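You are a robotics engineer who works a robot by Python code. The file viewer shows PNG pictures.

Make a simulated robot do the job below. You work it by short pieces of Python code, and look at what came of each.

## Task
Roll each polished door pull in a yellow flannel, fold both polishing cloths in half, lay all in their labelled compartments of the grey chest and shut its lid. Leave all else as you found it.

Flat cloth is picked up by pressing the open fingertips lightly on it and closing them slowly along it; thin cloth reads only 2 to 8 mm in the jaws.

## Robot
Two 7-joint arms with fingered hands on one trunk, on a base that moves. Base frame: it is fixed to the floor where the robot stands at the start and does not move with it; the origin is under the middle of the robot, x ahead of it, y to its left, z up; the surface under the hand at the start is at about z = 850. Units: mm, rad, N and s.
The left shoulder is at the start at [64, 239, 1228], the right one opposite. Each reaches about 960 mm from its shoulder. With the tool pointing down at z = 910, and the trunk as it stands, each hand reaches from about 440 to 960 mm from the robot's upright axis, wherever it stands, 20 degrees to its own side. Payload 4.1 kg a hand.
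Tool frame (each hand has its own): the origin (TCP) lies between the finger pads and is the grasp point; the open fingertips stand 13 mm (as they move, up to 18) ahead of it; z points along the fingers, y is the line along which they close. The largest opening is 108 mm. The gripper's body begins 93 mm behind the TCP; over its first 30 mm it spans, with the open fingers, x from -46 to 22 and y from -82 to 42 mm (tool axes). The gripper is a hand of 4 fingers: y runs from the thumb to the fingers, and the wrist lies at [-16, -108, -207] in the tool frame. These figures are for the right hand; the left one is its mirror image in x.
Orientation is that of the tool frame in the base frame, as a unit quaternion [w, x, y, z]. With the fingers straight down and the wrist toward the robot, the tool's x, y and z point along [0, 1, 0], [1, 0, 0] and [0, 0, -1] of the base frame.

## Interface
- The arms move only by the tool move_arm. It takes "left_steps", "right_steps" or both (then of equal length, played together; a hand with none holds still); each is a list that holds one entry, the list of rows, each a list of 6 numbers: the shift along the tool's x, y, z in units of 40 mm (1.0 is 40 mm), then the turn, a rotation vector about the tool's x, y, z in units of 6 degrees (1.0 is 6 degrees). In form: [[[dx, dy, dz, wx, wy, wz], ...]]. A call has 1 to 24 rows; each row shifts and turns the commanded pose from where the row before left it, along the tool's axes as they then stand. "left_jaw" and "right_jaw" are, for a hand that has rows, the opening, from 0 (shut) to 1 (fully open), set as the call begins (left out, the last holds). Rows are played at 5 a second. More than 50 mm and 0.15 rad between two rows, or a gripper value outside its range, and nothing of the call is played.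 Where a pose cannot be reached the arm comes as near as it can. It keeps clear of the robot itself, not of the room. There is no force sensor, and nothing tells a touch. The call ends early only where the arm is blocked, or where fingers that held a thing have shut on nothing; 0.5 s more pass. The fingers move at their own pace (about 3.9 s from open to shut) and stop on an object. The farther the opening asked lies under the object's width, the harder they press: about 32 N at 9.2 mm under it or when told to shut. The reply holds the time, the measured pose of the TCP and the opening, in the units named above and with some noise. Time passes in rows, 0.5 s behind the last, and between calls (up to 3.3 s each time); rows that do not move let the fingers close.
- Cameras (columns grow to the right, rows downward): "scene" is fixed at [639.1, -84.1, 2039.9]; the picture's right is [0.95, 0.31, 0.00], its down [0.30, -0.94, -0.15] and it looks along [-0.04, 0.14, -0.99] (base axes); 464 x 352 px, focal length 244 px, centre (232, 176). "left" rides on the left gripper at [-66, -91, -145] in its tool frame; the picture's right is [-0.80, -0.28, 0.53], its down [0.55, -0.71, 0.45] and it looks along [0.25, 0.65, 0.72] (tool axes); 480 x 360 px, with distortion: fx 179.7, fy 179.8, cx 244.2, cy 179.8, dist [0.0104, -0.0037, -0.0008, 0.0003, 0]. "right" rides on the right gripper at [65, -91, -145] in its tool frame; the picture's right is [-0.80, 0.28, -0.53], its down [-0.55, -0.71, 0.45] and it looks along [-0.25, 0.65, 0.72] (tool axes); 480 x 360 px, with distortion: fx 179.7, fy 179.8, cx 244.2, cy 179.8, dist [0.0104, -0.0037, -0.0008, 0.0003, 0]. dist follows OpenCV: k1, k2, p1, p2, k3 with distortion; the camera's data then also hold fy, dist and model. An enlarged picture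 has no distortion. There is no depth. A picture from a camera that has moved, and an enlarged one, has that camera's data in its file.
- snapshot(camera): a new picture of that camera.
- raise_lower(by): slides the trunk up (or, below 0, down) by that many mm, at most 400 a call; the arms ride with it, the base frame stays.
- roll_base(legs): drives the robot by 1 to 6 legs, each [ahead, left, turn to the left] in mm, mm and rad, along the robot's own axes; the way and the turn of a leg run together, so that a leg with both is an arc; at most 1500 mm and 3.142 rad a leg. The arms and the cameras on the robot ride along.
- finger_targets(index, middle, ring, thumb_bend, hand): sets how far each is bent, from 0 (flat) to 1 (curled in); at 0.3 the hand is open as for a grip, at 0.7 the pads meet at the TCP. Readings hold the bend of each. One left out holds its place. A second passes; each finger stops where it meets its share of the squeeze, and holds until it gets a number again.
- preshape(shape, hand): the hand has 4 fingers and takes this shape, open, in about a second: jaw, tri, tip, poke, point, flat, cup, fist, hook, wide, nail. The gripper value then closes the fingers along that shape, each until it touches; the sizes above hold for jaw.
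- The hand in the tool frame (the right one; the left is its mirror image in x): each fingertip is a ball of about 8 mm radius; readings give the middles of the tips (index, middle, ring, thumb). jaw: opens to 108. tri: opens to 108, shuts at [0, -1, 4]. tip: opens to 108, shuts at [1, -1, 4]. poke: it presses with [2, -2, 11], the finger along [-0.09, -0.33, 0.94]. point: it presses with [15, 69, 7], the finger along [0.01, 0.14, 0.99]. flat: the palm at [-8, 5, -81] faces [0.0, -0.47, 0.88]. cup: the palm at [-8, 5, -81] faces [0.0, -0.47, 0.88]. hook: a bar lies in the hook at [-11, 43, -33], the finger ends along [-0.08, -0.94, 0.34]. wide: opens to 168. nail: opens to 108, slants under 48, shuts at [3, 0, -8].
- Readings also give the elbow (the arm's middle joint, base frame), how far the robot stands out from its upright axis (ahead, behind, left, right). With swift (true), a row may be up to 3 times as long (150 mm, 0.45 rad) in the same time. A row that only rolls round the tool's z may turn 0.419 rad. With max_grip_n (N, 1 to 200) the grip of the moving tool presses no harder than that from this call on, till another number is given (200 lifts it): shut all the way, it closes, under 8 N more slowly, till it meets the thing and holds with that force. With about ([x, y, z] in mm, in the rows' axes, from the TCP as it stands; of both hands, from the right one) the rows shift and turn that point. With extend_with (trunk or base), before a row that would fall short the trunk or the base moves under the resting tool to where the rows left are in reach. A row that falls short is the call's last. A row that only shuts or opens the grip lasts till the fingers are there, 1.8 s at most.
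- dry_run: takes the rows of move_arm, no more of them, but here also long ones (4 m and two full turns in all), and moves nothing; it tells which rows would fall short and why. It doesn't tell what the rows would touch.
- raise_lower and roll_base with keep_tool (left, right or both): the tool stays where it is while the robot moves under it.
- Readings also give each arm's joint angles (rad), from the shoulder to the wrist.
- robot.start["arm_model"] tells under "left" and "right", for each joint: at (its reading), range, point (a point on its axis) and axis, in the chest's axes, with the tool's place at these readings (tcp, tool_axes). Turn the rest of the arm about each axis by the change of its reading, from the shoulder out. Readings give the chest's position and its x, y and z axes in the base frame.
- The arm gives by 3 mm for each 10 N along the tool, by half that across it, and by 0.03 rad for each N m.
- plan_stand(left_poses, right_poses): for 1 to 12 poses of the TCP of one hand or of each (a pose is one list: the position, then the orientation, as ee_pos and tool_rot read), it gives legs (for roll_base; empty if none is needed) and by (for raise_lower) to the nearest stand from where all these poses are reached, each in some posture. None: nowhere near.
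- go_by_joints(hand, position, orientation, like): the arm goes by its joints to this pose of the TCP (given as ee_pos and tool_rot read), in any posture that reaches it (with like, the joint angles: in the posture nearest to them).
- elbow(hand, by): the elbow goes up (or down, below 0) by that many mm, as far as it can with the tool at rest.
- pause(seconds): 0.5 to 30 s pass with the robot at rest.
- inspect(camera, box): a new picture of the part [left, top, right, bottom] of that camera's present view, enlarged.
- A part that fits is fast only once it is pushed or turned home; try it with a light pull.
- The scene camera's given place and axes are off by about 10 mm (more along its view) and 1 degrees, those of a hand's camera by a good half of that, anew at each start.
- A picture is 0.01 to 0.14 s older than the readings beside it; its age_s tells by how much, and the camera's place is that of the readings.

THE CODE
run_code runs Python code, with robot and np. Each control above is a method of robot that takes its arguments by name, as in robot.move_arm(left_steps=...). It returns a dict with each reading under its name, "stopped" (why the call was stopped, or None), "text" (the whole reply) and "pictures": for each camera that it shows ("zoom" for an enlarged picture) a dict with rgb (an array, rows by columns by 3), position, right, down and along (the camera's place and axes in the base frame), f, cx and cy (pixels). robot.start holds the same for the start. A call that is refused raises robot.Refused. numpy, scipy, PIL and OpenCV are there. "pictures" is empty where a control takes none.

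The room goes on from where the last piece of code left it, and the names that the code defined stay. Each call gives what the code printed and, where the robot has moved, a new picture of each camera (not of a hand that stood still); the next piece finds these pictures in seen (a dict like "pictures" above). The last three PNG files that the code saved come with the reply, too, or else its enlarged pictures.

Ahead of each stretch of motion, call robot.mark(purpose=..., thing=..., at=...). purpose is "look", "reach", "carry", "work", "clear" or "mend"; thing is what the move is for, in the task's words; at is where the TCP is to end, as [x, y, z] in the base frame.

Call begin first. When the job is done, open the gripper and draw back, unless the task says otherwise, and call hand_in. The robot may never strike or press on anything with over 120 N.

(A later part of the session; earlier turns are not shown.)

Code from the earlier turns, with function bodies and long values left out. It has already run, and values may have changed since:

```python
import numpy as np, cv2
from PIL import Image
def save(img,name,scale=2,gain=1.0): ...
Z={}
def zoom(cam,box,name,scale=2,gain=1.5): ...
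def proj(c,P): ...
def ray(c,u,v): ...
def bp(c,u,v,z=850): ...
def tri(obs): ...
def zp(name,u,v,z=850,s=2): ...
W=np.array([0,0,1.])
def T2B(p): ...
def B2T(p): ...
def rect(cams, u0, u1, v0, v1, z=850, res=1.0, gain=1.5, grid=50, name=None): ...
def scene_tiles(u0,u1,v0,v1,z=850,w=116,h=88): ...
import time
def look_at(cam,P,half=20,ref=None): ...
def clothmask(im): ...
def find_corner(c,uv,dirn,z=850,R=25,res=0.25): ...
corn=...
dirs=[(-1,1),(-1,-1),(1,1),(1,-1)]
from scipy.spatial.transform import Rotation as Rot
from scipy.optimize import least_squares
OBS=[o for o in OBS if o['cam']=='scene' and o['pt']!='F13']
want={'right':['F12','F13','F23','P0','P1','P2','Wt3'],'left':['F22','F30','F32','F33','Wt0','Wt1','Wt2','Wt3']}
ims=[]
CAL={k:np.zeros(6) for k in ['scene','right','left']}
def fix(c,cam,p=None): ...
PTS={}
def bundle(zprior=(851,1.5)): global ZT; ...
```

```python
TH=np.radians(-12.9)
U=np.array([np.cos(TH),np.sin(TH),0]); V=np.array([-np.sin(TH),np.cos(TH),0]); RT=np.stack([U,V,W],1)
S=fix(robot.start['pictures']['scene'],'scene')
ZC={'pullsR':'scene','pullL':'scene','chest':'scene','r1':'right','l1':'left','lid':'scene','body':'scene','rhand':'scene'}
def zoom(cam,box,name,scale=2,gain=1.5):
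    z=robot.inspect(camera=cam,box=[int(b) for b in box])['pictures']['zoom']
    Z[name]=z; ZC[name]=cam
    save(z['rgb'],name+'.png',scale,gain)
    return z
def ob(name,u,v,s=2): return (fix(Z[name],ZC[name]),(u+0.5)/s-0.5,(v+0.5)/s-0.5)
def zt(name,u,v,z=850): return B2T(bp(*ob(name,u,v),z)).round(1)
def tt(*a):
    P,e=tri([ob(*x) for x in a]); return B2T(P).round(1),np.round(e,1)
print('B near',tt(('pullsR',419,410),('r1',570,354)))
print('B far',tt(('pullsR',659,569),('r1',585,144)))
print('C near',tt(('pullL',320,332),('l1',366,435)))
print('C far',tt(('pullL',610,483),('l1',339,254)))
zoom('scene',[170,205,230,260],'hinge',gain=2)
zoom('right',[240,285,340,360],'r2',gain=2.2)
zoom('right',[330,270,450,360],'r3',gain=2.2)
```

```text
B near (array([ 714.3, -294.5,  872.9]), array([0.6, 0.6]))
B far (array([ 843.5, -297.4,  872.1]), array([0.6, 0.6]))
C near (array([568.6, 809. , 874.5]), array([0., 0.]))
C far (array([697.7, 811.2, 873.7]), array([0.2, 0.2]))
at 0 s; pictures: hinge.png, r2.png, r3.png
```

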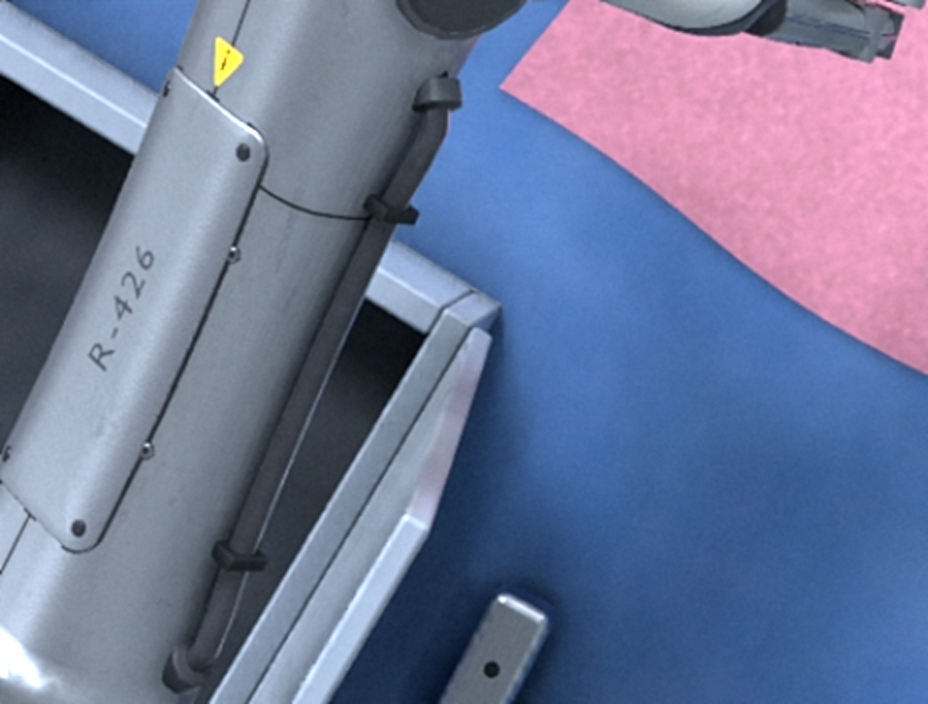

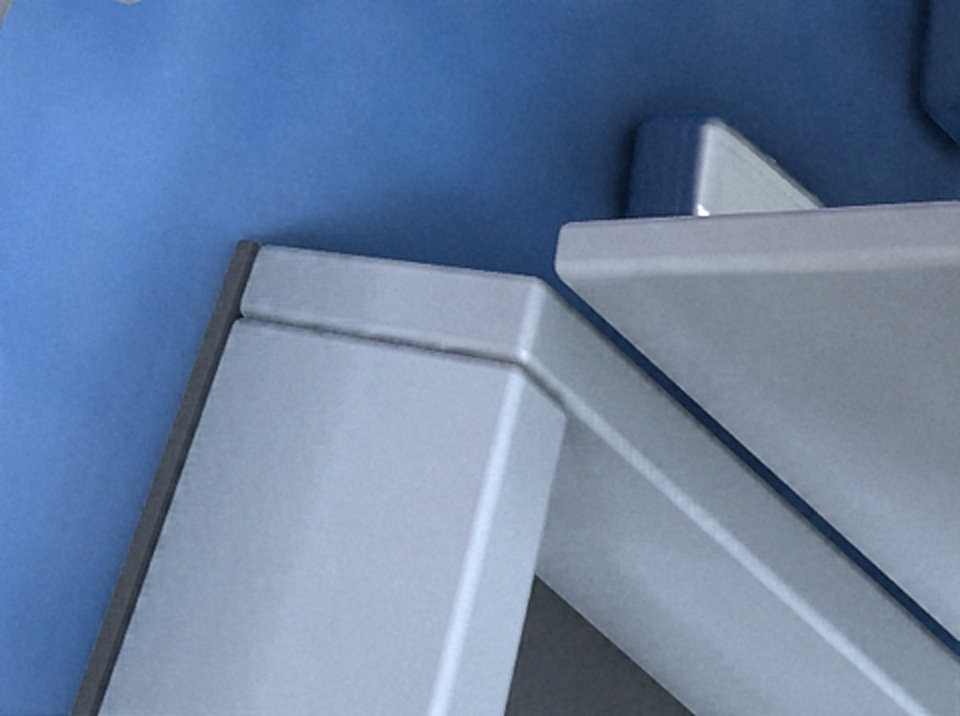

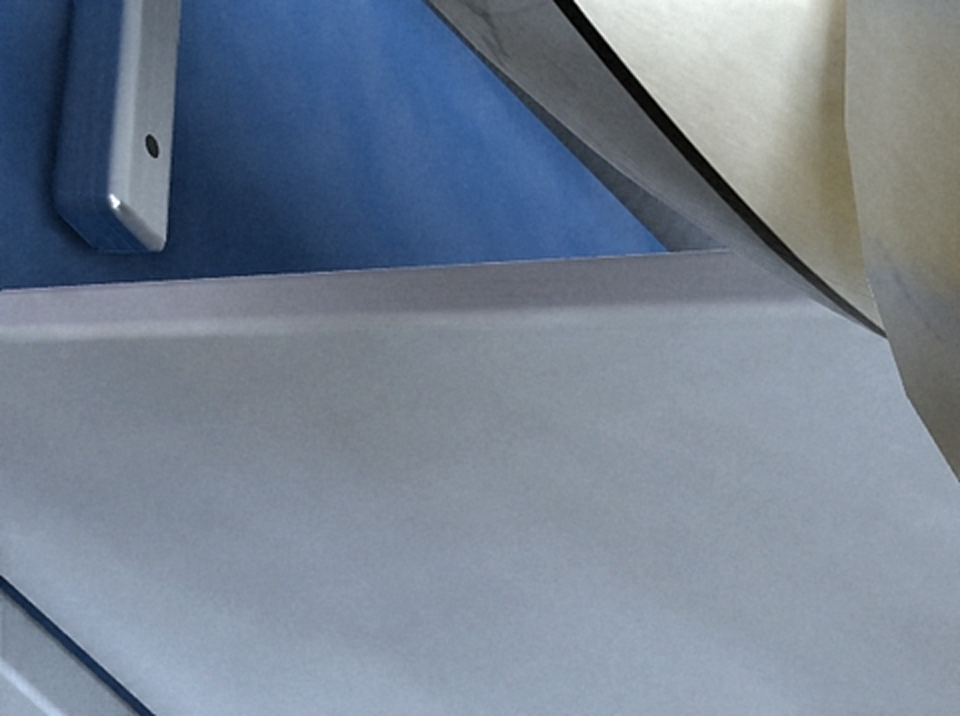

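```python
print('rim back-left seam',tt(('hinge',442,310),('r2',519,360)))
print('base seam',tt(('hinge',473,290),('r2',240,318)))
print('lid lower far corner',tt(('hinge',490,336),('r2',565,225)))
print('lid top', tt(('hinge',428,526),('r3',728,250)))
for z in (910,920,930):
  print(z,[zt('chest',*p,z) for p in [(484,27),(192,478),(440,645)]], zt('lid',478,215,z), zt('lid',282,580,z))
for z in (1200,1230,1260): print(z,zt('hinge',428,526,z),zt('hinge',405,514,z),zt('lid',545,248,z),zt('lid',290,695,z))
print('A',zt('pullsR',335,174,873),zt('pullsR',200,432,873),[zt('pullsR',*p,872) for p in [(343,115),(380,131),(158,470),(196,490)]])
print('B',[zt('pullsR',*p,872) for p in [(388,361),(368,400),(714,576),(695,617)]])
print('C',[zt('pullL',*p,872) for p in [(277,290),(252,331),(675,492),(650,537)]])
```

```text
rim back-left seam (array([ 548.3, -117.6,  923.6]), array([0.8, 0.8]))
base seam (array([ 547.9, -116.2,  857.7]), array([0.2, 0.2]))
lid lower far corner (array([ 567.4, -116.2,  927.4]), array([0.3, 0.3]))
lid top (array([ 595.9, -149.2, 1065.6]), array([6.9, 6.9]))
910 [array([ 250.7, -119.9,  910. ]), array([ 245. , -658.8,  910. ]), array([ 551.8, -659. ,  910. ])] [ 537.7 -458.7  910. ] [ 547.7 -657.8  910. ]
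920 [array([ 254.2, -118.4,  920. ]), array([ 248.6, -652.5,  920. ]), array([ 552.6, -652.7,  920. ])] [ 538.6 -454.2  920. ] [ 548.5 -651.5  920. ]
930 [array([ 257.7, -116.8,  930. ]), array([ 252.1, -646.2,  930. ]), array([ 553.4, -646.4,  930. ])] [ 539.6 -449.7  930. ] [ 549.4 -645.2  930. ]
1200 [ 597.5 -124.5 1200. ] [ 590.7 -125.  1200. ] [ 593.5 -323.7 1200. ] [ 597.1 -506.9 1200. ]
1230 [ 599.2 -118.1 1230. ] [ 592.6 -118.6 1230. ] [ 595.3 -310.2 1230. ] [ 598.7 -486.8 1230. ]
1260 [ 600.8 -111.7 1260. ] [ 594.5 -112.1 1260. ] [ 597.1 -296.7 1260. ] [ 600.4 -466.8 1260. ]
A [ 626.1 -225.7  873. ] [ 632.8 -354.7  873. ] [array([ 615.4, -201.4,  872. ]), array([ 634. , -198.8,  872. ]), array([ 625.1, -379. ,  872. ]), array([ 644.6, -377.5,  872. ])]
B [array([ 690.5, -284.1,  872. ]), array([ 691.5, -303.5,  872. ]), array([ 866. , -287.7,  872. ]), array([ 867.6, -307.3,  872. ])]
C [array([545.1, 817.7, 872. ]), array([544.9, 797.5, 872. ]), array([721.6, 821.6, 872. ]), array([721.9, 800. , 872. ])]
at 0 s; pictures: none, as the robot has not moved
```

```python
AM=robot.start['arm_model']
ARM={}
for h in ('left','right'):
    m=AM[h]; ax=np.array(m['axis']); ax/=np.linalg.norm(ax,axis=1)[:,None]
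    R0=np.array(m['tool_axes']).T; u_,_,vt=np.linalg.svd(R0)
    ARM[h]=dict(at=np.array(m['at']),lo=np.array(m['range'])[:,0],hi=np.array(m['range'])[:,1],pt=np.array(m['point']),ax=ax,tcp=np.array(m['tcp']),R=u_@vt)
def rotm(a,t):
    x,y,z=a; c,s=np.cos(t),np.sin(t); C=1-c
    return np.array([[c+x*x*C,x*y*C-z*s,x*z*C+y*s],[y*x*C+z*s,c+y*y*C,y*z*C-x*s],[z*x*C-y*s,z*y*C+x*s,c+z*z*C]])
def fk(h,q):
    A=ARM[h]; R=np.eye(3); t=np.zeros(3); P=np.zeros((7,3)); X=np.zeros((7,3))
    for i in range(7):
        P[i]=R@A['pt'][i]+t; X[i]=R@A['ax'][i]
        Ri=rotm(A['ax'][i],q[i]-A['at'][i]); t=t+R@(A['pt'][i]-Ri@A['pt'][i]); R=R@Ri
    return R@A['tcp']+t,R@A['R'],P,X
def logR(R):
    w=np.array([R[2,1]-R[1,2],R[0,2]-R[2,0],R[1,0]-R[0,1]])/2; s=np.linalg.norm(w); c=(np.trace(R)-1)/2
    if s<1e-6: return w if c>0 else Rot.from_matrix(R).as_rotvec()
    return w/s*np.arctan2(s,c)
def jac(p,P,X): return np.vstack([np.cross(X,p-P).T/300,X.T])
def ik(h,p,R,q0,it=60,center=0.0):
    A=ARM[h]; q=np.array(q0,float); mid=(A['lo']+A['hi'])/2; rg=(A['hi']-A['lo'])/2
    for k in range(it):
        pp,RR,P,X=fk(h,q); e=np.r_[(p-pp)/300,logR(R@RR.T)]
        n=np.linalg.norm(e)
        if n<1e-3 and (center==0 or k>it-8): return q,n
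        J=jac(pp,P,X); Ji=J.T@np.linalg.inv(J@J.T+1e-3*np.eye(6))
        dq=Ji@e
        if center and k<it-8: dq+=(np.eye(7)-Ji@J)@(-center*((q-mid)/rg)**5/rg)
        m=np.abs(dq).max()
        if m>0.4: dq*=0.4/m
        q=np.clip(q+dq,A['lo']+0.01,A['hi']-0.01)
    return q,n
def margin(h,q): A=ARM[h]; return np.minimum(q-A['lo'],A['hi']-q)
def Rz(a): return rotm([0,0,1],a)
# all planning in table axes; a stand is (u,v,heading in table axes,chest z)
def toolR(psi,tilt=0,roll=0):
    # psi: yaw of tool y from +u (deg, + to the left); tilt about tool x; roll about tool y
    R=np.array([[0,1,0],[1,0,0],[0,0,-1.]]).T
    return Rz(np.radians(psi))@R@rotm([1,0,0],np.radians(tilt))@rotm([0,1,0],np.radians(roll))
def to_chest(st,p,R):
    C=Rz(st[2]); return C.T@(np.asarray(p,float)-[st[0],st[1],st[3]]),C.T@R
def body_pts(h,q,st):
    p,R,P,X=fk(h,q); C=Rz(st[2]); o=np.array([st[0],st[1],st[3]])
    sx=1 if h=='right' else -1
    wr=p+R@[-16*sx,-108,-207]; hd=R@[0,0.6,0.8]
    pts=[(P[1]+(P[3]-P[1])*t,58) for t in np.linspace(0,1,6)]+[(P[3]+X[3]*k,60) for k in(-25,25)]
    fa=P[4]; fb=wr+X[5]*((P[4]-wr)@X[5])
    pts+=[(P[3]+(fa-P[3])*t,55) for t in (0.5,1)]+[(fa+(fb-fa)*t,45) for t in np.linspace(0,1,6)]
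    pts+=[(wr+hd*k,45) for k in(-50,0,50)]+[(p+R@[65*sx,-91,-145],22)]
    return np.array([C@a+o for a,_ in pts]),np.array([r for _,r in pts])
def dbox(P,c,hf,R=np.eye(3)):
    d=np.abs((P-c)@R)-hf; return np.linalg.norm(np.maximum(d,0),axis=-1)+np.minimum(d.max(-1),0)
def clear(P,r,lid=True):
    ds=[dbox(P,np.array([406,-384,886.]),np.array([156,267,37.])),dbox(P,np.array([540,60,825.]),np.array([362,800,25.]))]
    if lid:
        Rl=rotm([0,1,0],np.radians(6))
        ds+=[dbox(P,np.array([580,-384,1081.]),np.array([5,267,157.]),Rl),dbox(P,np.array([598,-384,1250.]),np.array([6,90,20.]))]
    return (np.min(ds,0)-r).min()
for h in ('left','right'):
    p,R,P,X=fk(h,ARM[h]['at']); print(h,P.round(),X.round(2))
    sx=1 if h=='right' else -1; print('wrist',(p+R@[-16*sx,-108,-207]).round(), ((P[4]-(p+R@[-16*sx,-108,-207]))@X[5]))
st0=(B2T([3.4,2,0])[0],B2T([3.4,2,0])[1],-TH,1226.5)
print(clear(*body_pts('right',ARM['right']['at'],st0)))
```

```text
left [[  67.  164.    1.]
 [  61.  237.    2.]
 [  34.  326.  -66.]
 [  -3.  551. -210.]
 [  81.  603. -160.]
 [ 243.  716.  -36.]
 [ 276.  716.  -79.]] [[ 0.   -0.95 -0.3 ]
 [ 0.96  0.08 -0.26]
 [ 0.23 -0.78  0.59]
 [ 0.63 -0.34 -0.7 ]
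 [-0.77 -0.22 -0.59]
 [ 0.17 -0.98  0.13]
 [-0.6   0.    0.8 ]]
wrist [243. 716. -35.] 64.93360698036813
right [[  67. -168.    0.]
 [  87. -237.   15.]
 [ 182. -300.    4.]
 [ 422. -423.  -18.]
 [ 466. -324.   -0.]
 [ 442.  -91.   -1.]
 [ 476.  -91.  -45.]] [[-0.   -0.96  0.29]
 [-0.29 -0.28 -0.91]
 [ 0.83 -0.55 -0.1 ]
 [ 0.   -0.17  0.99]
 [ 0.12  0.98  0.17]
 [-0.78  0.2  -0.59]
 [ 0.61  0.   -0.8 ]]
wrist [443. -91.  -1.] -65.01107555767058
5.678498933241315
at 0 s; pictures: none, as the robot has not moved
```

```python
rng=np.random.default_rng(0)
def swivel_set(h,p,R,n=14):
    A=ARM[h]; out=[]
    for k in range(n):
        q,e=ik(h,p,R,rng.uniform(A['lo'],A['hi'])*0.8+0.1*(A['lo']+A['hi']),it=40)
        if e<2e-3: out.append(q)
    return out
def best(h,st,p,R,n=14):
    pc,Rc=to_chest(st,p,R); b=None
    sx=1 if h=='right' else -1
    if np.linalg.norm(pc+Rc@[-16*sx,-108,-207]-ARM[h]['pt'][1])>790: return None
    for q in swivel_set(h,pc,Rc,n):
        c=clear(*body_pts(h,q,st)); m=margin(h,q).min()
        sc=min(c,m*200)
        if b is None or sc>b[0]: b=(round(sc),round(c),round(m,2),q.round(2))
    return b
t0=time.time()
pA=[629,-275,864]; pB=[779,-296,864]
for h in ('left','right'):
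  for hd in ((-60,-30,0) if h=='left' else (0,30,60)):
    for v in ((-200,-50,100) if h=='left' else (50,200,350)):
        st=(20,v,np.radians(hd),1226)
        print(h,hd,v,'A',best(h,st,pA,toolR(183),10),'B',best(h,st,pB,toolR(-91),10))
print(time.time()-t0)
```

```text
left -60 -200 A (46, 46, np.float64(0.31), array([ 0.02,  1.27, -0.2 ,  1.49, -1.29,  1.69,  1.07])) B (45, 45, np.float64(0.81), array([ 0.74,  1.76, -1.68,  1.57,  0.05,  0.45,  1.26]))
left -60 -50 A (73, 73, np.float64(0.48), array([ 0.63,  1.23, -0.87,  1.28, -1.12,  1.52,  1.13])) B (115, 115, np.float64(1.01), array([ 0.72,  1.47, -1.29,  1.29, -0.67,  0.56,  1.99]))
left -60 100 A (56, 56, np.float64(0.52), array([ 1.08,  0.95, -1.4 ,  0.83, -0.86,  1.48,  1.03])) B (76, 95, np.float64(0.38), array([ 1.35,  1.14, -2.19,  1.1 ,  0.11,  0.44,  1.66]))
left -30 -200 A (33, 33, np.float64(0.36), array([ 1.03,  0.86, -1.21,  1.13, -1.18,  1.65,  0.98])) B (89, 89, np.float64(1.01), array([ 1.05,  1.  , -1.37,  1.04, -0.88,  0.82,  1.94]))
left -30 -50 A (19, 19, np.float64(0.45), array([ 1.32,  0.5 , -1.66,  0.69, -0.8 ,  1.56,  0.87])) B (86, 86, np.float64(0.64), array([ 1.35,  0.68, -1.92,  0.79, -0.33,  0.69,  1.82]))
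left -30 100 A None B None
left 0 -200 A (-36, -36, np.float64(0.04), array([ 1.48, -0.36,  1.83,  0.51,  1.73,  1.96,  0.15])) B None
left 0 -50 A None B None
left 0 100 A None B None
right 0 50 A (-39, -39, np.float64(0.17), array([ 1.55,  0.71, -2.39,  0.9 , -0.6 ,  1.53,  0.02])) B (-23, -23, np.float64(0.27), array([ 1.19, -0.13,  1.2 ,  0.63, -1.56, -1.38,  1.49]))
right 0 200 A (-29, -29, np.float64(0.18), array([ 1.25,  0.88, -1.73,  0.57, -1.23,  1.82, -0.18])) B (2, 12, np.float64(0.01), array([ 1.46,  0.19,  2.56,  0.61, -2.85, -0.93,  1.56]))
right 0 350 A None B None
right 30 50 A (2, 20, np.float64(0.01), array([ 1.04,  0.21,  1.68,  1.3 , -1.53, -2.  ,  2.17])) B (-38, -38, np.float64(0.37), array([ 0.69,  1.4 , -0.93,  1.26, -2.1 ,  1.64, -0.98]))
right 30 200 A (-36, -36, np.float64(0.23), array([ 0.18,  1.55, -0.68,  1.02, -1.35,  1.78, -0.08])) B (4, 4, np.float64(0.42), array([ 0.57,  0.51,  0.94,  1.1 , -0.76, -1.59,  1.12]))
right 30 350 A (-5, -5, np.float64(0.33), array([ 0.93,  0.99,  2.12,  0.88,  1.21,  1.68, -1.29])) B (37, 37, np.float64(0.61), array([ 0.56,  0.84,  1.02,  0.64, -0.65, -1.32,  1.11]))
right 60 50 A (9, 9, np.float64(0.3), array([-0.85,  2.06, -0.94,  1.52, -0.12,  1.03, -0.52])) B (90, 90, np.float64(0.64), array([ 0.72,  0.64,  1.93,  1.36, -1.34, -1.23,  0.78]))
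right 60 200 A (-15, -15, np.float64(0.01), array([ 0.41,  1.83, -2.56,  1.18,  0.09,  1.17, -0.91])) B (69, 69, np.float64(0.62), array([ 0.24,  0.8 ,  1.79,  1.09, -0.89, -1.39,  0.85]))
right 60 350 A None B (2, 96, np.float64(0.01), array([-0.  ,  1.44, -2.39,  0.44, -2.85, -0.74,  1.1 ]))
2.0743560791015625
at 0 s; pictures: none, as the robot has not moved
```

```python
def sc(b): return -99 if b is None else b[0]
pA=[628,-285,864]; pB=[779,-296,864]
for hd in (-35,-45,-55):
  for u in (0,40):
    for v in (-180,-120,-60):
        st=(u,v,np.radians(hd),1226)
        print(hd,u,v,'A',[sc(best('left',st,pA,toolR(183,t,r),12)) for t,r in ((0,0),(0,12),(0,-12))],'B',sc(best('left',st,pB,toolR(-91),12)),
         'F1',[sc(best('left',st,[314,64,866],toolR(p),12)) for p in(0,180)],'F2',[sc(best('left',st,[314,351,866],toolR(p),12)) for p in(0,180)],'F3',[sc(best('left',st,[314,638,866],toolR(p),12)) for p in(0,180)])
r=robot.dry_run(right_steps=[[[0,-2,-2,0,0,0]]]); print(r)
```

```text
-35 0 -180 A [21, 43, -17] B 84 F1 [-99, 38] F2 [45, 88] F3 [76, 102]
-35 0 -120 A [19, 52, -27] B 91 F1 [-99, 40] F2 [13, 79] F3 [70, 89]
-35 0 -60 A [5, 49, -44] B 91 F1 [-99, 37] F2 [-99, 84] F3 [102, 114]
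-35 40 -180 A [47, 73, 19] B 107 F1 [-99, -52] F2 [45, 103] F3 [72, 48]
-35 40 -120 A [50, 76, 9] B 115 F1 [-99, 13] F2 [57, 84] F3 [51, 72]
-35 40 -60 A [18, 77, -9] B 111 F1 [-99, 20] F2 [-99, 66] F3 [78, 121]
-45 0 -180 A [23, 56, -8] B 88 F1 [-99, 11] F2 [68, 131] F3 [61, 49]
-45 0 -120 A [36, 40, -1] B 98 F1 [-99, 2] F2 [37, 79] F3 [33, 45]
-45 0 -60 A [29, 65, -11] B 100 F1 [-99, 28] F2 [34, 84] F3 [41, 19]
-45 40 -180 A [55, 79, 26] B 68 F1 [-99, 19] F2 [59, 33] F3 [55, 56]
-45 40 -120 A [34, 79, 27] B 115 F1 [-99, 12] F2 [28, 72] F3 [66, 96]
-45 40 -60 A [65, 79, 16] B 101 F1 [-99, 8] F2 [2, 57] F3 [75, 111]
-55 0 -180 A [25, 55, 10] B 86 F1 [-99, 40] F2 [52, 2] F3 [-99, -99]
-55 0 -120 A [14, 64, 6] B 103 F1 [-99, 23] F2 [42, 69] F3 [56, 2]
-55 0 -60 A [40, 58, -30] B 109 F1 [-99, 2] F2 [43, 66] F3 [58, 49]
-55 40 -180 A [52, 58, 12] B 73 F1 [-99, 2] F2 [42, 49] F3 [-99, -99]
-55 40 -120 A [66, 79, 10] B 115 F1 [-99, 3] F2 [12, 37] F3 [4, 18]
-55 40 -60 A [76, 79, 40] B 115 F1 [-99, 4] F2 [14, -19] F3 [52, 62]
{'stopped': None, 'text': 'every row is in reach\nright fingertips at the last pose, as now bent (base frame): [[537.0, -63.0, 1092.0], [538.0, -82.0, 1092.0], [538.0, -100.0, 1096.0], [415.0, -79.0, 1094.0]]', 'every row is in reach': '', 'right fingertips at the last pose, as now bent (base frame)': [[537.0, -63.0, 1092.0], [538.0, -82.0, 1092.0], [538.0, -100.0, 1096.0], [415.0, -79.0, 1094.0]], 'pictures': {}}
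at 0 s; pictures: scene
```

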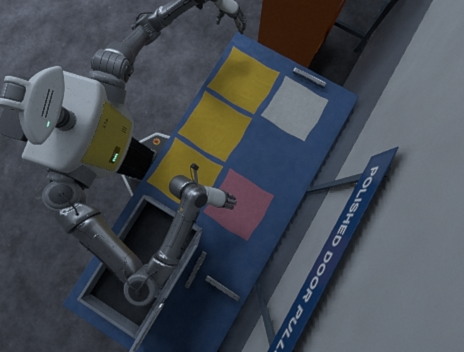

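```python
zoom('scene',[110,120,180,190],'col',gain=3.5)
for nm,p in dict(colL_top=(490,362),colL_bot=(578,412),colR_top=(435,492),colR_bot=(520,519),baseL=(583,343),baseR=(452,498),base2=(490,578),torsoBotL=(490,335),torsoBotR=(430,490),backR=(82,432),backL=(235,115)).items():
    print(nm,[bp(*ob('body',*p),z).round().tolist() for z in (250,400,850,1000,1100,1400)])
```

```text
colL_top [[-274.0, 167.0, 250.0], [-198.0, 146.0, 400.0], [32.0, 81.0, 850.0], [108.0, 60.0, 1000.0], [159.0, 46.0, 1100.0], [312.0, 3.0, 1400.0]]
colL_bot [[-65.0, 124.0, 250.0], [-6.0, 106.0, 400.0], [171.0, 52.0, 850.0], [230.0, 34.0, 1000.0], [270.0, 23.0, 1100.0], [387.0, -13.0, 1400.0]]
colR_top [[-285.0, -120.0, 250.0], [-208.0, -117.0, 400.0], [25.0, -109.0, 850.0], [102.0, -107.0, 1000.0], [154.0, -105.0, 1100.0], [308.0, -100.0, 1400.0]]
colR_bot [[-101.0, -119.0, 250.0], [-39.0, -116.0, 400.0], [147.0, -109.0, 850.0], [209.0, -106.0, 1000.0], [250.0, -105.0, 1100.0], [374.0, -100.0, 1400.0]]
baseL [[-105.0, 263.0, 250.0], [-42.0, 234.0, 400.0], [145.0, 145.0, 850.0], [207.0, 116.0, 1000.0], [249.0, 96.0, 1100.0], [373.0, 37.0, 1400.0]]
baseR [[-248.0, -121.0, 250.0], [-173.0, -118.0, 400.0], [49.0, -110.0, 850.0], [124.0, -107.0, 1000.0], [173.0, -106.0, 1100.0], [322.0, -100.0, 1400.0]]
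base2 [[-117.0, -248.0, 250.0], [-54.0, -235.0, 400.0], [136.0, -195.0, 850.0], [200.0, -182.0, 1000.0], [242.0, -173.0, 1100.0], [369.0, -146.0, 1400.0]]
torsoBotL [[-295.0, 221.0, 250.0], [-216.0, 195.0, 400.0], [18.0, 117.0, 850.0], [96.0, 91.0, 1000.0], [149.0, 74.0, 1100.0], [305.0, 22.0, 1400.0]]
torsoBotR [[-296.0, -119.0, 250.0], [-218.0, -116.0, 400.0], [17.0, -109.0, 850.0], [95.0, -106.0, 1000.0], [148.0, -105.0, 1100.0], [304.0, -100.0, 1400.0]]
backR [[-1027.0, -225.0, 250.0], [-887.0, -214.0, 400.0], [-469.0, -180.0, 850.0], [-329.0, -168.0, 1000.0], [-236.0, -161.0, 1100.0], [43.0, -138.0, 1400.0]]
backL [[-993.0, 512.0, 250.0], [-857.0, 462.0, 400.0], [-447.0, 311.0, 850.0], [-310.0, 260.0, 1000.0], [-219.0, 227.0, 1100.0], [55.0, 126.0, 1400.0]]
at 0 s; pictures: col.png
```

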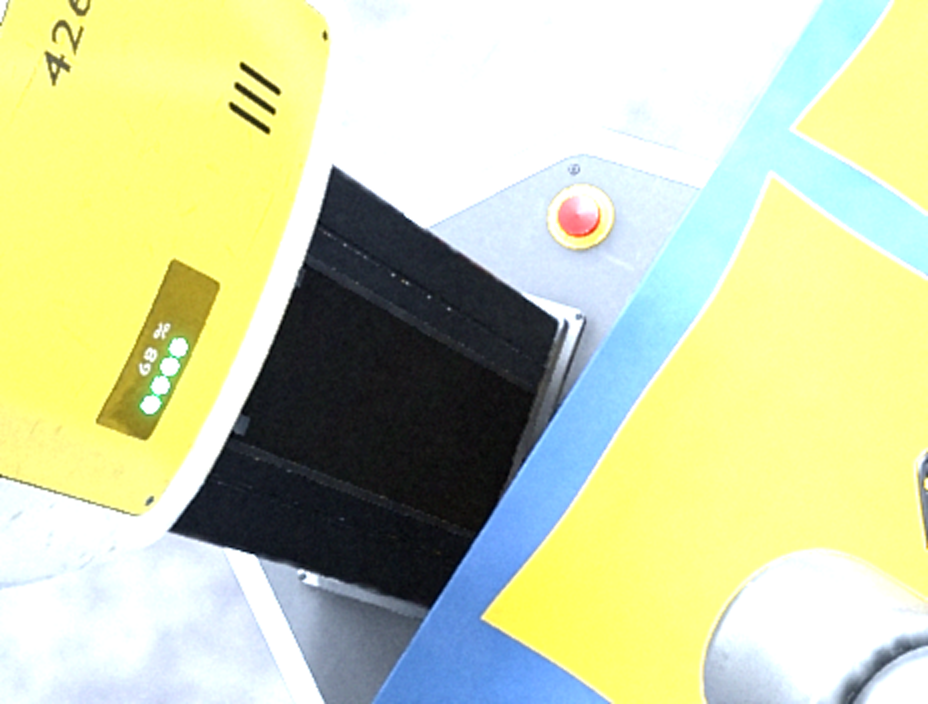

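```python
S1=(40,-130,np.radians(-38),1226)
def manif(h,st,p,R,n=60):
    pc,Rc=to_chest(st,p,R); rows=[]
    for q in swivel_set(h,pc,Rc,n):
        rows.append((np.sign(q[5]),fk(h,q)[2][3][2]+st[3],clear(*body_pts(h,q,st)),margin(h,q).min(),q))
    rows.sort(key=lambda r:(r[0],r[4][2])); last=None
    for r in rows:
        if last is None or np.abs(r[4]-last).max()>0.3:
            print('  elbow z %4d clear %4d marg %.2f'%r[1:4],r[4].round(2)); last=r[4]
for nm,p,R in [('B',[779,-296,864],toolR(-91)),('F2',[314,351,866],toolR(180)),('F2-0',[314,351,866],toolR(0)),('A',[629,-288,864],toolR(183,0,8))]:
    print(nm); manif('left',S1,p,R)
```

```text
B
  elbow z 1330 clear   34 marg 0.01 [ 1.71  0.88 -2.44  1.27 -2.85 -0.48 -1.6 ]
  elbow z 1311 clear   46 marg 0.01 [ 1.61  1.02 -2.16  1.4   2.85 -0.39 -1.18]
  elbow z 1254 clear   69 marg 0.78 [ 1.33  1.15 -1.72  1.54  2.09 -0.46 -0.62]
  elbow z 1135 clear   70 marg 0.95 [ 0.84  1.08 -0.95  1.56  1.58 -0.84 -0.43]
  elbow z 1048 clear   58 marg 0.85 [ 0.63  0.86 -0.49  1.55  1.33 -1.16 -0.48]
  elbow z  987 clear   29 marg 0.58 [ 0.56  0.63 -0.17  1.52  1.1  -1.43 -0.58]
  elbow z  951 clear  -34 marg 0.31 [ 0.6   0.33  0.19  1.48  0.78 -1.7  -0.79]
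  elbow z  959 clear  -50 marg 0.17 [ 0.71  0.13  0.49  1.44  0.47 -1.84 -1.01]
  elbow z 1065 clear  -59 marg 0.18 [ 1.14 -0.1   1.3   1.28 -0.3  -1.82 -1.59]
  elbow z 1230 clear  100 marg 0.69 [ 1.26  1.13 -1.87  1.26 -0.43  0.52  1.82]
  elbow z 1166 clear  115 marg 0.90 [ 0.99  1.1  -1.31  1.17 -0.97  0.73  2.11]
  elbow z 1115 clear  115 marg 0.80 [ 0.81  1.02 -0.91  1.13 -1.29  0.91  2.2 ]
  elbow z 1028 clear   91 marg 0.75 [ 0.62  0.76 -0.27  1.12 -1.8   1.26  2.21]
  elbow z  960 clear  -33 marg 0.01 [ 0.72  0.13  0.84  1.27 -2.85  1.83  1.74]
  elbow z 1062 clear  -55 marg 0.18 [ 1.17 -0.12  1.69  1.46  2.63  1.83  1.14]
  elbow z 1247 clear  -46 marg 0.01 [1.67 0.12 2.56 1.54 2.   1.36 0.7 ]
F2
  elbow z 1372 clear  138 marg 0.03 [ 1.27  2.53 -2.53  2.31  1.6  -1.13 -2.75]
  elbow z 1413 clear  138 marg 0.18 [ 0.72  2.25 -2.25  2.33  1.77 -0.72 -2.8 ]
  elbow z 1406 clear  137 marg 0.01 [-0.36  2.15 -1.32  2.33  2.12 -0.43 -2.99]
  elbow z 1378 clear  137 marg 0.06 [-1.09  2.24 -0.67  2.23  2.68 -0.33  2.85]
  elbow z  899 clear  -21 marg 0.01 [ 0.37  0.35  1.99  1.95 -1.27 -2.    1.29]
  elbow z 1382 clear  138 marg 0.01 [ 2.07  1.63  2.4   2.21  2.44 -0.3   2.99]
  elbow z 1395 clear  138 marg 0.01 [ 0.99  2.3  -2.56  1.94 -1.16  0.84 -0.12]
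  elbow z 1404 clear  138 marg 0.23 [ 0.6   2.18 -2.34  1.98 -0.94  0.66 -0.27]
  elbow z 1403 clear  138 marg 0.44 [-0.1   2.12 -1.81  2.04 -0.61  0.5  -0.52]
  elbow z 1397 clear  137 marg 0.42 [-0.58  2.14 -1.42  2.09 -0.33  0.41 -0.75]
  elbow z 1402 clear  138 marg 0.01 [ 2.96  1.73  1.41  1.95 -0.56  0.47 -0.54]
  elbow z 1396 clear  138 marg 0.51 [ 2.46  1.71  1.79  2.   -0.31  0.38 -0.79]
  elbow z  897 clear  -24 marg 0.01 [ 0.39  0.32  2.08  2.34  1.75  2.   -2.26]
  elbow z 1368 clear  138 marg 0.32 [ 1.83  1.56  2.24  2.19  0.52  0.28 -1.57]
  elbow z 1349 clear  138 marg 0.22 [ 1.68  1.48  2.35  2.24  0.84  0.31 -1.85]
F2-0
  elbow z 1289 clear  137 marg 0.01 [ 0.06  1.78 -2.56  2.   -1.33 -1.52 -2.92]
  elbow z 1045 clear  137 marg 0.01 [-1.14 -0.09  1.12  2.4   1.23 -1.14 -0.37]
  elbow z 1311 clear  138 marg 0.09 [ 2.65  2.01  1.22  1.9  -1.31 -1.43 -2.92]
  elbow z  898 clear   46 marg 0.11 [-0.55 -0.13  1.74  2.4   1.15 -1.76 -0.57]
  elbow z 1325 clear  138 marg 0.07 [ 1.96  2.02  1.95  1.9  -1.39 -1.36 -2.93]
  elbow z 1344 clear  138 marg 0.01 [ 1.41  2.07  2.56  1.91 -1.47 -1.27 -2.95]
  elbow z 1314 clear  138 marg 0.11 [-0.22  1.86 -2.1   2.4   1.89  1.45 -0.17]
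  elbow z  903 clear   50 marg 0.27 [-0.56 -0.1   1.89  2.03 -1.95  1.74  2.21]
  elbow z 1332 clear  138 marg 0.22 [ 1.78  1.99  2.21  2.3   1.87  1.37 -0.17]
  elbow z 1339 clear  138 marg 0.03 [ 1.46  2.01  2.54  2.31  1.84  1.34 -0.18]
A
  elbow z 1289 clear   16 marg 0.32 [ 1.53  0.98 -1.91  1.57  2.54 -1.04 -2.11]
  elbow z 1118 clear   31 marg 0.50 [ 0.88  0.95 -0.91  1.65  1.92 -1.51 -1.71]
  elbow z 1019 clear    9 marg 0.14 [ 0.65  0.71 -0.44  1.65  1.64 -1.87 -1.63]
  elbow z 1282 clear   31 marg 0.31 [ 1.54  0.96 -2.26  1.38 -0.32  1.04  0.59]
  elbow z 1191 clear   70 marg 0.73 [ 1.17  1.01 -1.58  1.29 -0.84  1.28  0.9 ]
  elbow z 1086 clear   64 marg 0.39 [ 0.82  0.87 -0.87  1.24 -1.31  1.62  1.07]
  elbow z 1036 clear   46 marg 0.19 [ 0.71  0.74 -0.54  1.22 -1.55  1.81  1.09]
  elbow z 1157 clear  -40 marg 0.01 [ 1.51 -0.28  2.03  1.67  1.63  2.   -0.52]
  elbow z 1262 clear  -40 marg 0.06 [ 1.77 -0.07  2.51  1.65  1.35  1.62 -0.49]
at 0 s; pictures: none, as the robot has not moved
```

```python
def tcp_T(h,q,st):
    p,R,_,_=fk(h,q); C=Rz(st[2]); return C@p+[st[0],st[1],st[3]],C@R
def jpath(h,q0,q1,st):
    a,_=tcp_T(h,q0,st); b,_=tcp_T(h,q1,st); d=(b-a)/np.linalg.norm(b-a)
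    for t in np.linspace(0,1,9):
        q=q0+(q1-q0)*t; p,R=tcp_T(h,q,st); s=np.clip((p-a)@d,0,np.linalg.norm(b-a))
        print(p.round(),'dev',round(np.linalg.norm(p-a-s*d)),'clear',round(clear(*body_pts(h,q,st))))
qL0=ARM['left']['at']
for p,R in [([779,-290,960],toolR(-91)),([760,-100,980],toolR(-80))]:
    q1,e=ik('left',*to_chest(S1,p,R),[0.9,1.1,-1.3,1.2,-0.97,0.73,2.11]); print(q1.round(2),e); jpath('left',qL0,q1,S1)
# right arm retreat
q=ARM['right']['at'].copy()
for t in np.linspace(0,1,6):
    p=np.array([552,-75,-208])*(1-t)+t*np.array([400,-230,-190])
    q,e=ik('right',p,Rz(-0.2*t)@ARM['right']['R'],q,center=0.05*t); print(q.round(2),fk('right',q)[2][3].round(),round(clear(*body_pts('right',q,st0))))
```

```text
[ 1.1   1.21 -1.29  1.27 -1.    0.84  2.23] 8.447648160956882e-06
[748. 205. 984.] dev 0 clear 89
[852. 132. 993.] dev 101 clear 88
[ 935.   46. 1033.] dev 186 clear 97
[ 979.  -61. 1094.] dev 247 clear 114
[ 973. -183. 1148.] dev 271 clear 133
[ 920. -297. 1164.] dev 248 clear 122
[ 847. -369. 1123.] dev 194 clear 118
[ 792. -369. 1040.] dev 114 clear 102
[ 779. -290.  960.] dev 0 clear 105
[ 0.79  1.67 -1.18  1.6  -0.82  0.7   2.15] 0.0004423479429869134
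[748. 205. 984.] dev 0 clear 89
[ 845.  139. 1016.] dev 100 clear 106
[ 917.   64. 1071.] dev 187 clear 131
[ 953.  -25. 1134.] dev 249 clear 152
[ 946. -119. 1179.] dev 273 clear 137
[ 904. -197. 1181.] dev 266 clear 123
[ 849. -231. 1134.] dev 221 clear 98
[ 799. -200. 1055.] dev 131 clear 87
[ 760. -100.  980.] dev 0 clear 109
[ 1.27  0.83 -1.02  2.05 -2.24  1.63 -1.77] [ 421. -424.  -18.] 6
[ 1.27  0.92 -1.03  2.17 -2.2   1.65 -1.68] [ 406. -451.   -4.] 21
[ 1.3   1.02 -1.07  2.28 -2.16  1.65 -1.59] [ 387. -477.   19.] 40
[ 1.34  1.13 -1.13  2.39 -2.12  1.63 -1.49] [ 364. -502.   46.] 58
[ 1.39  1.24 -1.19  2.5  -2.08  1.6  -1.41] [ 335. -525.   71.] 82
[ 1.4   1.37 -1.2   2.5  -2.05  1.57 -1.38] [ 296. -551.   89.] 106
at 0 s; pictures: none, as the robot has not moved
```

```python
def st_pt(u,v,z): return B2T(bp(S,u,v,z)).round()
print('post feet',st_pt(308,189,850),st_pt(256,285,850))
for z in (1200,1300,1400,1500): print(z,st_pt(362,178,z),st_pt(372,156,z),st_pt(398,148,z),st_pt(268,348,z))
print('post from right cam',tt(('rhand',0,0),('rhand',1,1)) if 0 else '', tri([(S,308,189),(fix(robot.start['pictures']['right'],'right'),208,92)])[0]@RT)
def clear(P,r,lid=True,full=False):
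    ds=[dbox(P,np.array([406,-384,886.]),np.array([156,267,37.])),dbox(P,np.array([540,60,825.]),np.array([362,800,25.])),
        dbox(P,np.array([915,300,1100.]),np.array([15,15,300.])),dbox(P,np.array([915,-205,1100.]),np.array([15,15,300.])),dbox(P,np.array([910,0,1400.]),np.array([15,420,100.]))]
    if lid:
        Rl=rotm([0,1,0],np.radians(6))
        ds+=[dbox(P,np.array([580,-384,1081.]),np.array([5,267,157.]),Rl),dbox(P,np.array([598,-384,1250.]),np.array([6,90,20.]))]
    d=np.array(ds)-r
    if full: return d.min(),np.unravel_index(d.argmin(),d.shape)
    return d.min()
def fam(h,st,p,R,sg,n=40):
    pc,Rc=to_chest(st,p,R); rows=[]
    for q in swivel_set(h,pc,Rc,n):
        if np.sign(q[5])==sg and margin(h,q).min()>0.15:
            c,w=clear(*body_pts(h,q,st),full=True); rows.append((round(c),round(fk(h,q)[2][3][2]+st[3]),tuple(int(x) for x in w)))
    rows.sort(reverse=True); return rows[:1]
for st in [S1,(80,-130,np.radians(-40),1226),(80,-100,np.radians(-50),1226),(80,-130,np.radians(-40),1326)]:
    print(st,[fam('left',st,[629,-288,864],toolR(183,t,r),-1) for t,r in((0,0),(0,10),(8,10),(-8,10))],fam('left',st,[779,-296,864],toolR(-91),-1))
```

```text
post feet [901. 309. 850.] [ 908. -209.  850.]
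1200 [ 967.  362. 1200.] [ 962.  449. 1200.] [1027.  520. 1200.] [ 959. -278. 1200.]
1300 [ 929.  326. 1300.] [ 924.  402. 1300.] [ 981.  465. 1300.] [ 921. -238. 1300.]
1400 [ 890.  290. 1400.] [ 886.  356. 1400.] [ 936.  410. 1400.] [ 884. -198. 1400.]
1500 [ 852.  253. 1500.] [ 849.  309. 1500.] [ 890.  355. 1500.] [ 847. -159. 1500.]
post from right cam  [904.53259578 303.98687625 843.82894845]
(40, -130, np.float64(-0.6632251157578453), 1226) [[(14, 1252, (5, 8))], [(36, 1159, (5, 11))], [(17, 1270, (5, 9))], [(38, 1235, (5, 9))]] [(58, 1254, (3, 17))]
(80, -130, np.float64(-0.6981317007977318), 1226) [[(53, 1232, (5, 9))], [(52, 1207, (5, 15))], [(17, 1300, (5, 15))], [(62, 1218, (3, 16))]] [(58, 1279, (3, 17))]
(80, -100, np.float64(-0.8726646259971648), 1226) [[(53, 1219, (5, 15))], [(53, 1271, (5, 15))], [(25, 1372, (5, 15))], [(50, 1283, (5, 4))]] [(58, 1283, (3, 17))]
(80, -130, np.float64(-0.6981317007977318), 1326) [[(41, 1302, (5, 8))], [(50, 1275, (5, 9))], [(17, 1307, (5, 15))], [(60, 1244, (5, 9))]] [(58, 1164, (3, 17))]
at 0 s; pictures: none, as the robot has not moved
```

```python
S1=(70,-150,np.radians(-38),1226)
for nm,p,R in [('B',[779,-296,864],toolR(-91)),('F2-0',[314,351,866],toolR(0)),('F3-0',[314,638,866],toolR(0)),('F3-180',[314,638,866],toolR(180)),('F2-180',[314,351,866],toolR(180)),('A',[629,-288,864],toolR(183,-5,8))]:
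    print(nm); manif('left',S1,p,R,80)
```

```text
B
  elbow z 1346 clear   52 marg 0.01 [ 1.74  0.95 -2.45  1.43 -2.85 -0.39 -1.64]
  elbow z 1329 clear   58 marg 0.01 [ 1.65  1.07 -2.22  1.56  2.85 -0.29 -1.18]
  elbow z 1284 clear   58 marg 0.66 [ 1.43  1.2  -1.9   1.69  2.08 -0.33 -0.56]
  elbow z 1238 clear   58 marg 0.79 [ 1.19  1.24 -1.57  1.72  1.79 -0.47 -0.39]
  elbow z 1153 clear   58 marg 0.80 [ 0.82  1.17 -1.02  1.72  1.55 -0.76 -0.34]
  elbow z 1096 clear   58 marg 0.81 [ 0.65  1.06 -0.72  1.71  1.43 -0.95 -0.36]
  elbow z 1004 clear   58 marg 0.70 [ 0.49  0.78 -0.3   1.69  1.2  -1.3  -0.46]
  elbow z  944 clear    3 marg 0.39 [ 0.48  0.48  0.03  1.66  0.95 -1.61 -0.62]
  elbow z  929 clear  -54 marg 0.16 [ 0.56  0.2   0.34  1.62  0.64 -1.84 -0.86]
  elbow z  993 clear  -52 marg 0.04 [ 0.89 -0.11  0.94  1.51  0.01 -1.97 -1.38]
  elbow z 1072 clear  -47 marg 0.13 [ 1.18 -0.17  1.43  1.42 -0.41 -1.87 -1.71]
  elbow z 1159 clear  -33 marg 0.30 [ 1.45 -0.1   1.91  1.35 -0.78 -1.68 -1.96]
  elbow z 1327 clear   58 marg 0.03 [ 1.67  1.07 -2.53  1.65  0.82  0.28  0.81]
  elbow z 1268 clear   58 marg 0.46 [ 1.39  1.19 -2.11  1.47 -0.17  0.36  1.62]
  elbow z 1207 clear   40 marg 0.94 [ 1.09  1.21 -1.57  1.35 -0.81  0.56  2.07]
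  elbow z 1166 clear   31 marg 0.80 [ 0.91  1.17 -1.23  1.32 -1.08  0.7   2.2 ]
  elbow z 1085 clear   25 marg 0.70 [ 0.65  1.01 -0.67  1.28 -1.48  0.99  2.3 ]
  elbow z 1025 clear   26 marg 0.71 [ 0.54  0.83 -0.29  1.28 -1.76  1.23  2.29]
  elbow z  958 clear   34 marg 0.45 [ 0.5   0.52  0.18  1.31 -2.17  1.56  2.16]
  elbow z  939 clear  -52 marg 0.01 [ 0.66  0.08  0.86  1.43 -2.85  1.91  1.74]
  elbow z 1090 clear  -57 marg 0.17 [ 1.27 -0.18  1.88  1.64  2.5   1.84  0.96]
  elbow z 1190 clear  -48 marg 0.26 [ 1.56 -0.06  2.31  1.67  2.2   1.6   0.72]
F2-0
  elbow z 1255 clear  137 marg 0.01 [-0.05  1.69 -2.56  1.93 -1.31 -1.65 -2.88]
  elbow z 1277 clear  138 marg 0.10 [-0.32  1.74 -2.23  1.94 -1.35 -1.57 -2.91]
  elbow z 1273 clear  138 marg 0.01 [ 2.96  2.12  0.78  1.84 -1.26 -1.59 -2.86]
  elbow z 1045 clear  137 marg 0.01 [-1.14 -0.13  1.2   2.34  1.33 -1.18 -0.49]
  elbow z 1293 clear  138 marg 0.11 [ 2.56  2.08  1.23  1.82 -1.33 -1.5  -2.89]
  elbow z  918 clear   56 marg 0.17 [-0.65 -0.15  1.74  2.34  1.24 -1.7  -0.62]
  elbow z 1318 clear  138 marg 0.09 [ 1.91  2.08  1.96  1.82 -1.44 -1.39 -2.91]
  elbow z  881 clear  -24 marg 0.07 [-0.43 -0.07  1.96  2.33  1.16 -1.93 -0.7 ]
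  elbow z 1346 clear  138 marg 0.01 [ 1.41  2.17  2.56  1.84 -1.55 -1.24 -2.92]
  elbow z 1261 clear  137 marg 0.01 [ 0.06  1.71 -2.56  2.32  1.85  1.65 -0.11]
  elbow z 1306 clear  138 marg 0.17 [-0.75  1.8  -1.63  2.34  1.85  1.49 -0.16]
  elbow z 1049 clear  137 marg 0.01 [-1.14 -0.09  1.25  1.94 -1.62  1.16  2.26]
  elbow z 1307 clear  138 marg 0.30 [ 2.37  2.04  1.54  2.21  1.85  1.48 -0.13]
  elbow z  876 clear  -38 marg 0.01 [-0.38 -0.01  2.21  1.97 -2.08  1.99  2.01]
  elbow z 1344 clear  138 marg 0.02 [ 1.42  2.11  2.55  2.24  1.75  1.3  -0.17]
F3-0
  elbow z 1160 clear  138 marg 0.02 [-0.61  1.29 -2.54  0.73 -0.87 -1.69 -1.98]
  elbow z 1208 clear  138 marg 0.26 [-0.89  1.37 -1.8   0.7  -1.36 -1.5  -2.06]
  elbow z 1120 clear  137 marg 0.01 [-1.14  0.53  1.3   1.16  1.78 -1.22 -1.08]
  elbow z 1039 clear  114 marg 0.30 [-0.85  0.52  1.74  1.16  1.3  -1.57 -1.09]
  elbow z 1014 clear   96 marg 0.25 [-0.68  0.6   2.02  1.12  0.99 -1.76 -1.19]
  elbow z 1039 clear  120 marg 0.01 [-0.47  0.87  2.56  0.97  0.31 -1.93 -1.53]
  elbow z 1140 clear  138 marg 0.14 [-0.52  1.28 -2.43  1.11  2.13  1.75  0.77]
  elbow z 1239 clear  138 marg 0.09 [-1.06  1.42 -1.4   1.17  1.62  1.4   0.65]
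  elbow z 1117 clear  138 marg 0.02 [-1.13  0.57  1.15  0.71 -1.12  1.24  1.62]
  elbow z 1060 clear  135 marg 0.26 [-0.9   0.56  1.79  0.7  -1.81  1.51  1.64]
F3-180
  elbow z 1183 clear  138 marg 0.02 [ 0.01  1.5  -2.54  0.88 -2.67 -1.1   1.79]
  elbow z 1200 clear  137 marg 0.01 [ 2.93  2.3   0.96  0.72 -2.85 -1.11  1.92]
  elbow z 1103 clear  138 marg 0.04 [-0.97  0.78  0.99  1.18  0.87 -1.97  2.49]
  elbow z 1006 clear   89 marg 0.05 [-0.36  0.8   1.83  0.89 -0.49 -1.96  1.79]
  elbow z 1015 clear   95 marg 0.16 [-0.24  0.87  2.07  0.83 -0.81 -1.84  1.68]
  elbow z 1261 clear  138 marg 0.22 [ 2.16  2.24  2.34  0.91  2.6  -1.05  2.25]
  elbow z 1038 clear  113 marg 0.18 [-0.11  0.99  2.39  0.78 -1.21 -1.68  1.6 ]
  elbow z 1263 clear  138 marg 0.16 [ 2.12  2.24  2.41  0.93  2.56 -1.05  2.27]
  elbow z 1042 clear  117 marg 0.13 [-0.1   1.    2.44  0.78 -1.27 -1.65  1.6 ]
  elbow z 1265 clear  138 marg 0.08 [ 2.08  2.25  2.49  0.94  2.52 -1.05  2.29]
  elbow z 1053 clear  126 marg 0.01 [-0.06  1.05  2.56  0.77 -1.41 -1.59  1.59]
  elbow z 1267 clear  138 marg 0.01 [ 2.04  2.26  2.56  0.95  2.48 -1.06  2.31]
  elbow z 1053 clear  126 marg 0.01 [-0.06  1.05  2.56  0.77 -1.41 -1.59  1.59]
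  elbow z 1231 clear  137 marg 0.01 [-0.12  1.62 -2.56  1.12  0.6   1.   -1.66]
  elbow z 1255 clear  138 marg 0.49 [-0.45  1.67 -2.07  1.09  0.37  0.97 -1.53]
  elbow z 1269 clear  138 marg 0.40 [-0.75  1.67 -1.65  1.05  0.2   0.97 -1.42]
  elbow z 1177 clear  137 marg 0.01 [-1.14  0.93  0.9   0.79 -2.07  1.74 -0.92]
  elbow z 1263 clear  138 marg 0.30 [ 2.11  2.27  1.98  0.76 -0.09  1.08 -1.29]
  elbow z  997 clear   84 marg 0.04 [-0.32  0.79  2.18  1.18  2.27  1.96 -1.79]
  elbow z 1262 clear  138 marg 0.15 [ 1.96  2.35  2.41  0.69 -0.43  1.14 -1.18]
  elbow z 1037 clear  110 marg 0.01 [-0.04  1.    2.56  1.22  1.73  1.63 -1.97]
F2-180
  elbow z 1408 clear  138 marg 0.06 [ 0.98  2.38 -2.51  2.31  1.65 -0.82 -2.82]
  elbow z 1411 clear  138 marg 0.10 [ 0.35  2.17 -2.07  2.33  1.85 -0.51 -2.9 ]
  elbow z 1371 clear  137 marg 0.07 [-1.08  2.18 -0.75  2.23  2.64 -0.28  2.81]
  elbow z  892 clear  -27 marg 0.01 [ 0.3   0.37  2.03  1.94 -1.22 -2.    1.25]
  elbow z 1378 clear  138 marg 0.01 [ 2.14  1.69  2.27  2.2   2.35 -0.26  2.99]
  elbow z 1053 clear  108 marg 0.10 [ 0.78  0.79  2.47  1.91 -1.64 -1.26  1.14]
  elbow z 1404 clear  138 marg 0.07 [ 0.66  2.2  -2.5   1.96 -0.92  0.6  -0.36]
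  elbow z 1402 clear  138 marg 0.28 [ 0.35  2.14 -2.29  2.   -0.74  0.5  -0.5 ]
  elbow z 1396 clear  137 marg 0.45 [-0.24  2.1  -1.82  2.07 -0.43  0.39 -0.76]
  elbow z 1384 clear  138 marg 0.27 [-0.88  2.14 -1.28  2.16  0.06  0.31 -1.17]
  elbow z 1373 clear  137 marg 0.01 [-1.14  2.19 -1.06  2.21  0.39  0.28 -1.46]
  elbow z 1394 clear  138 marg 0.19 [ 2.77  1.75  1.44  1.98 -0.34  0.36 -0.82]
  elbow z 1380 clear  137 marg 0.43 [ 2.14  1.71  1.95  2.08  0.12  0.27 -1.27]
  elbow z 1369 clear  138 marg 0.35 [ 1.9   1.65  2.14  2.16  0.47  0.25 -1.59]
  elbow z  890 clear  -30 marg 0.01 [ 0.32  0.34  2.15  2.33  1.81  2.   -2.3 ]
  elbow z 1359 clear  138 marg 0.31 [ 1.77  1.61  2.25  2.2   0.7   0.25 -1.8 ]
  elbow z 1130 clear  115 marg 0.05 [ 0.96  0.95  2.51  2.31  1.55  1.01 -2.39]
A
  elbow z 1267 clear   47 marg 0.37 [ 1.42  1.05 -1.77  1.66  2.49 -1.09 -2.05]
  elbow z 1173 clear   60 marg 0.68 [ 1.03  1.07 -1.19  1.71  2.15 -1.33 -1.8 ]
  elbow z 1116 clear   55 marg 0.51 [ 0.83  0.99 -0.89  1.72  2.   -1.5  -1.7 ]
  elbow z 1049 clear   43 marg 0.29 [ 0.66  0.85 -0.58  1.72  1.84 -1.72 -1.62]
  elbow z 1168 clear  -35 marg 0.01 [ 1.53 -0.24  2.1   1.31 -1.43 -2.    2.98]
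  elbow z 1238 clear  -49 marg 0.02 [ 1.71 -0.09  2.51  1.31 -1.73 -1.73  2.98]
  elbow z 1318 clear   28 marg 0.01 [ 1.67  0.9  -2.56  1.52 -0.02  1.    0.36]
  elbow z 1228 clear   60 marg 0.70 [ 1.3   1.06 -1.87  1.41 -0.6   1.17  0.78]
  elbow z 1179 clear   65 marg 0.71 [ 1.09  1.05 -1.51  1.37 -0.83  1.3   0.92]
  elbow z 1128 clear   63 marg 0.55 [ 0.91  1.   -1.17  1.34 -1.03  1.45  1.02]
  elbow z 1079 clear   62 marg 0.39 [ 0.76  0.91 -0.86  1.32 -1.23  1.61  1.09]
  elbow z 1029 clear   61 marg 0.20 [ 0.65  0.77 -0.56  1.3  -1.45  1.81  1.13]
  elbow z 1172 clear  -44 marg 0.01 [ 1.55 -0.27  2.13  1.74  1.53  2.   -0.6 ]
  elbow z 1243 clear  -40 marg 0.13 [ 1.73 -0.12  2.44  1.73  1.36  1.74 -0.56]
at 0 s; pictures: none, as the robot has not moved
```

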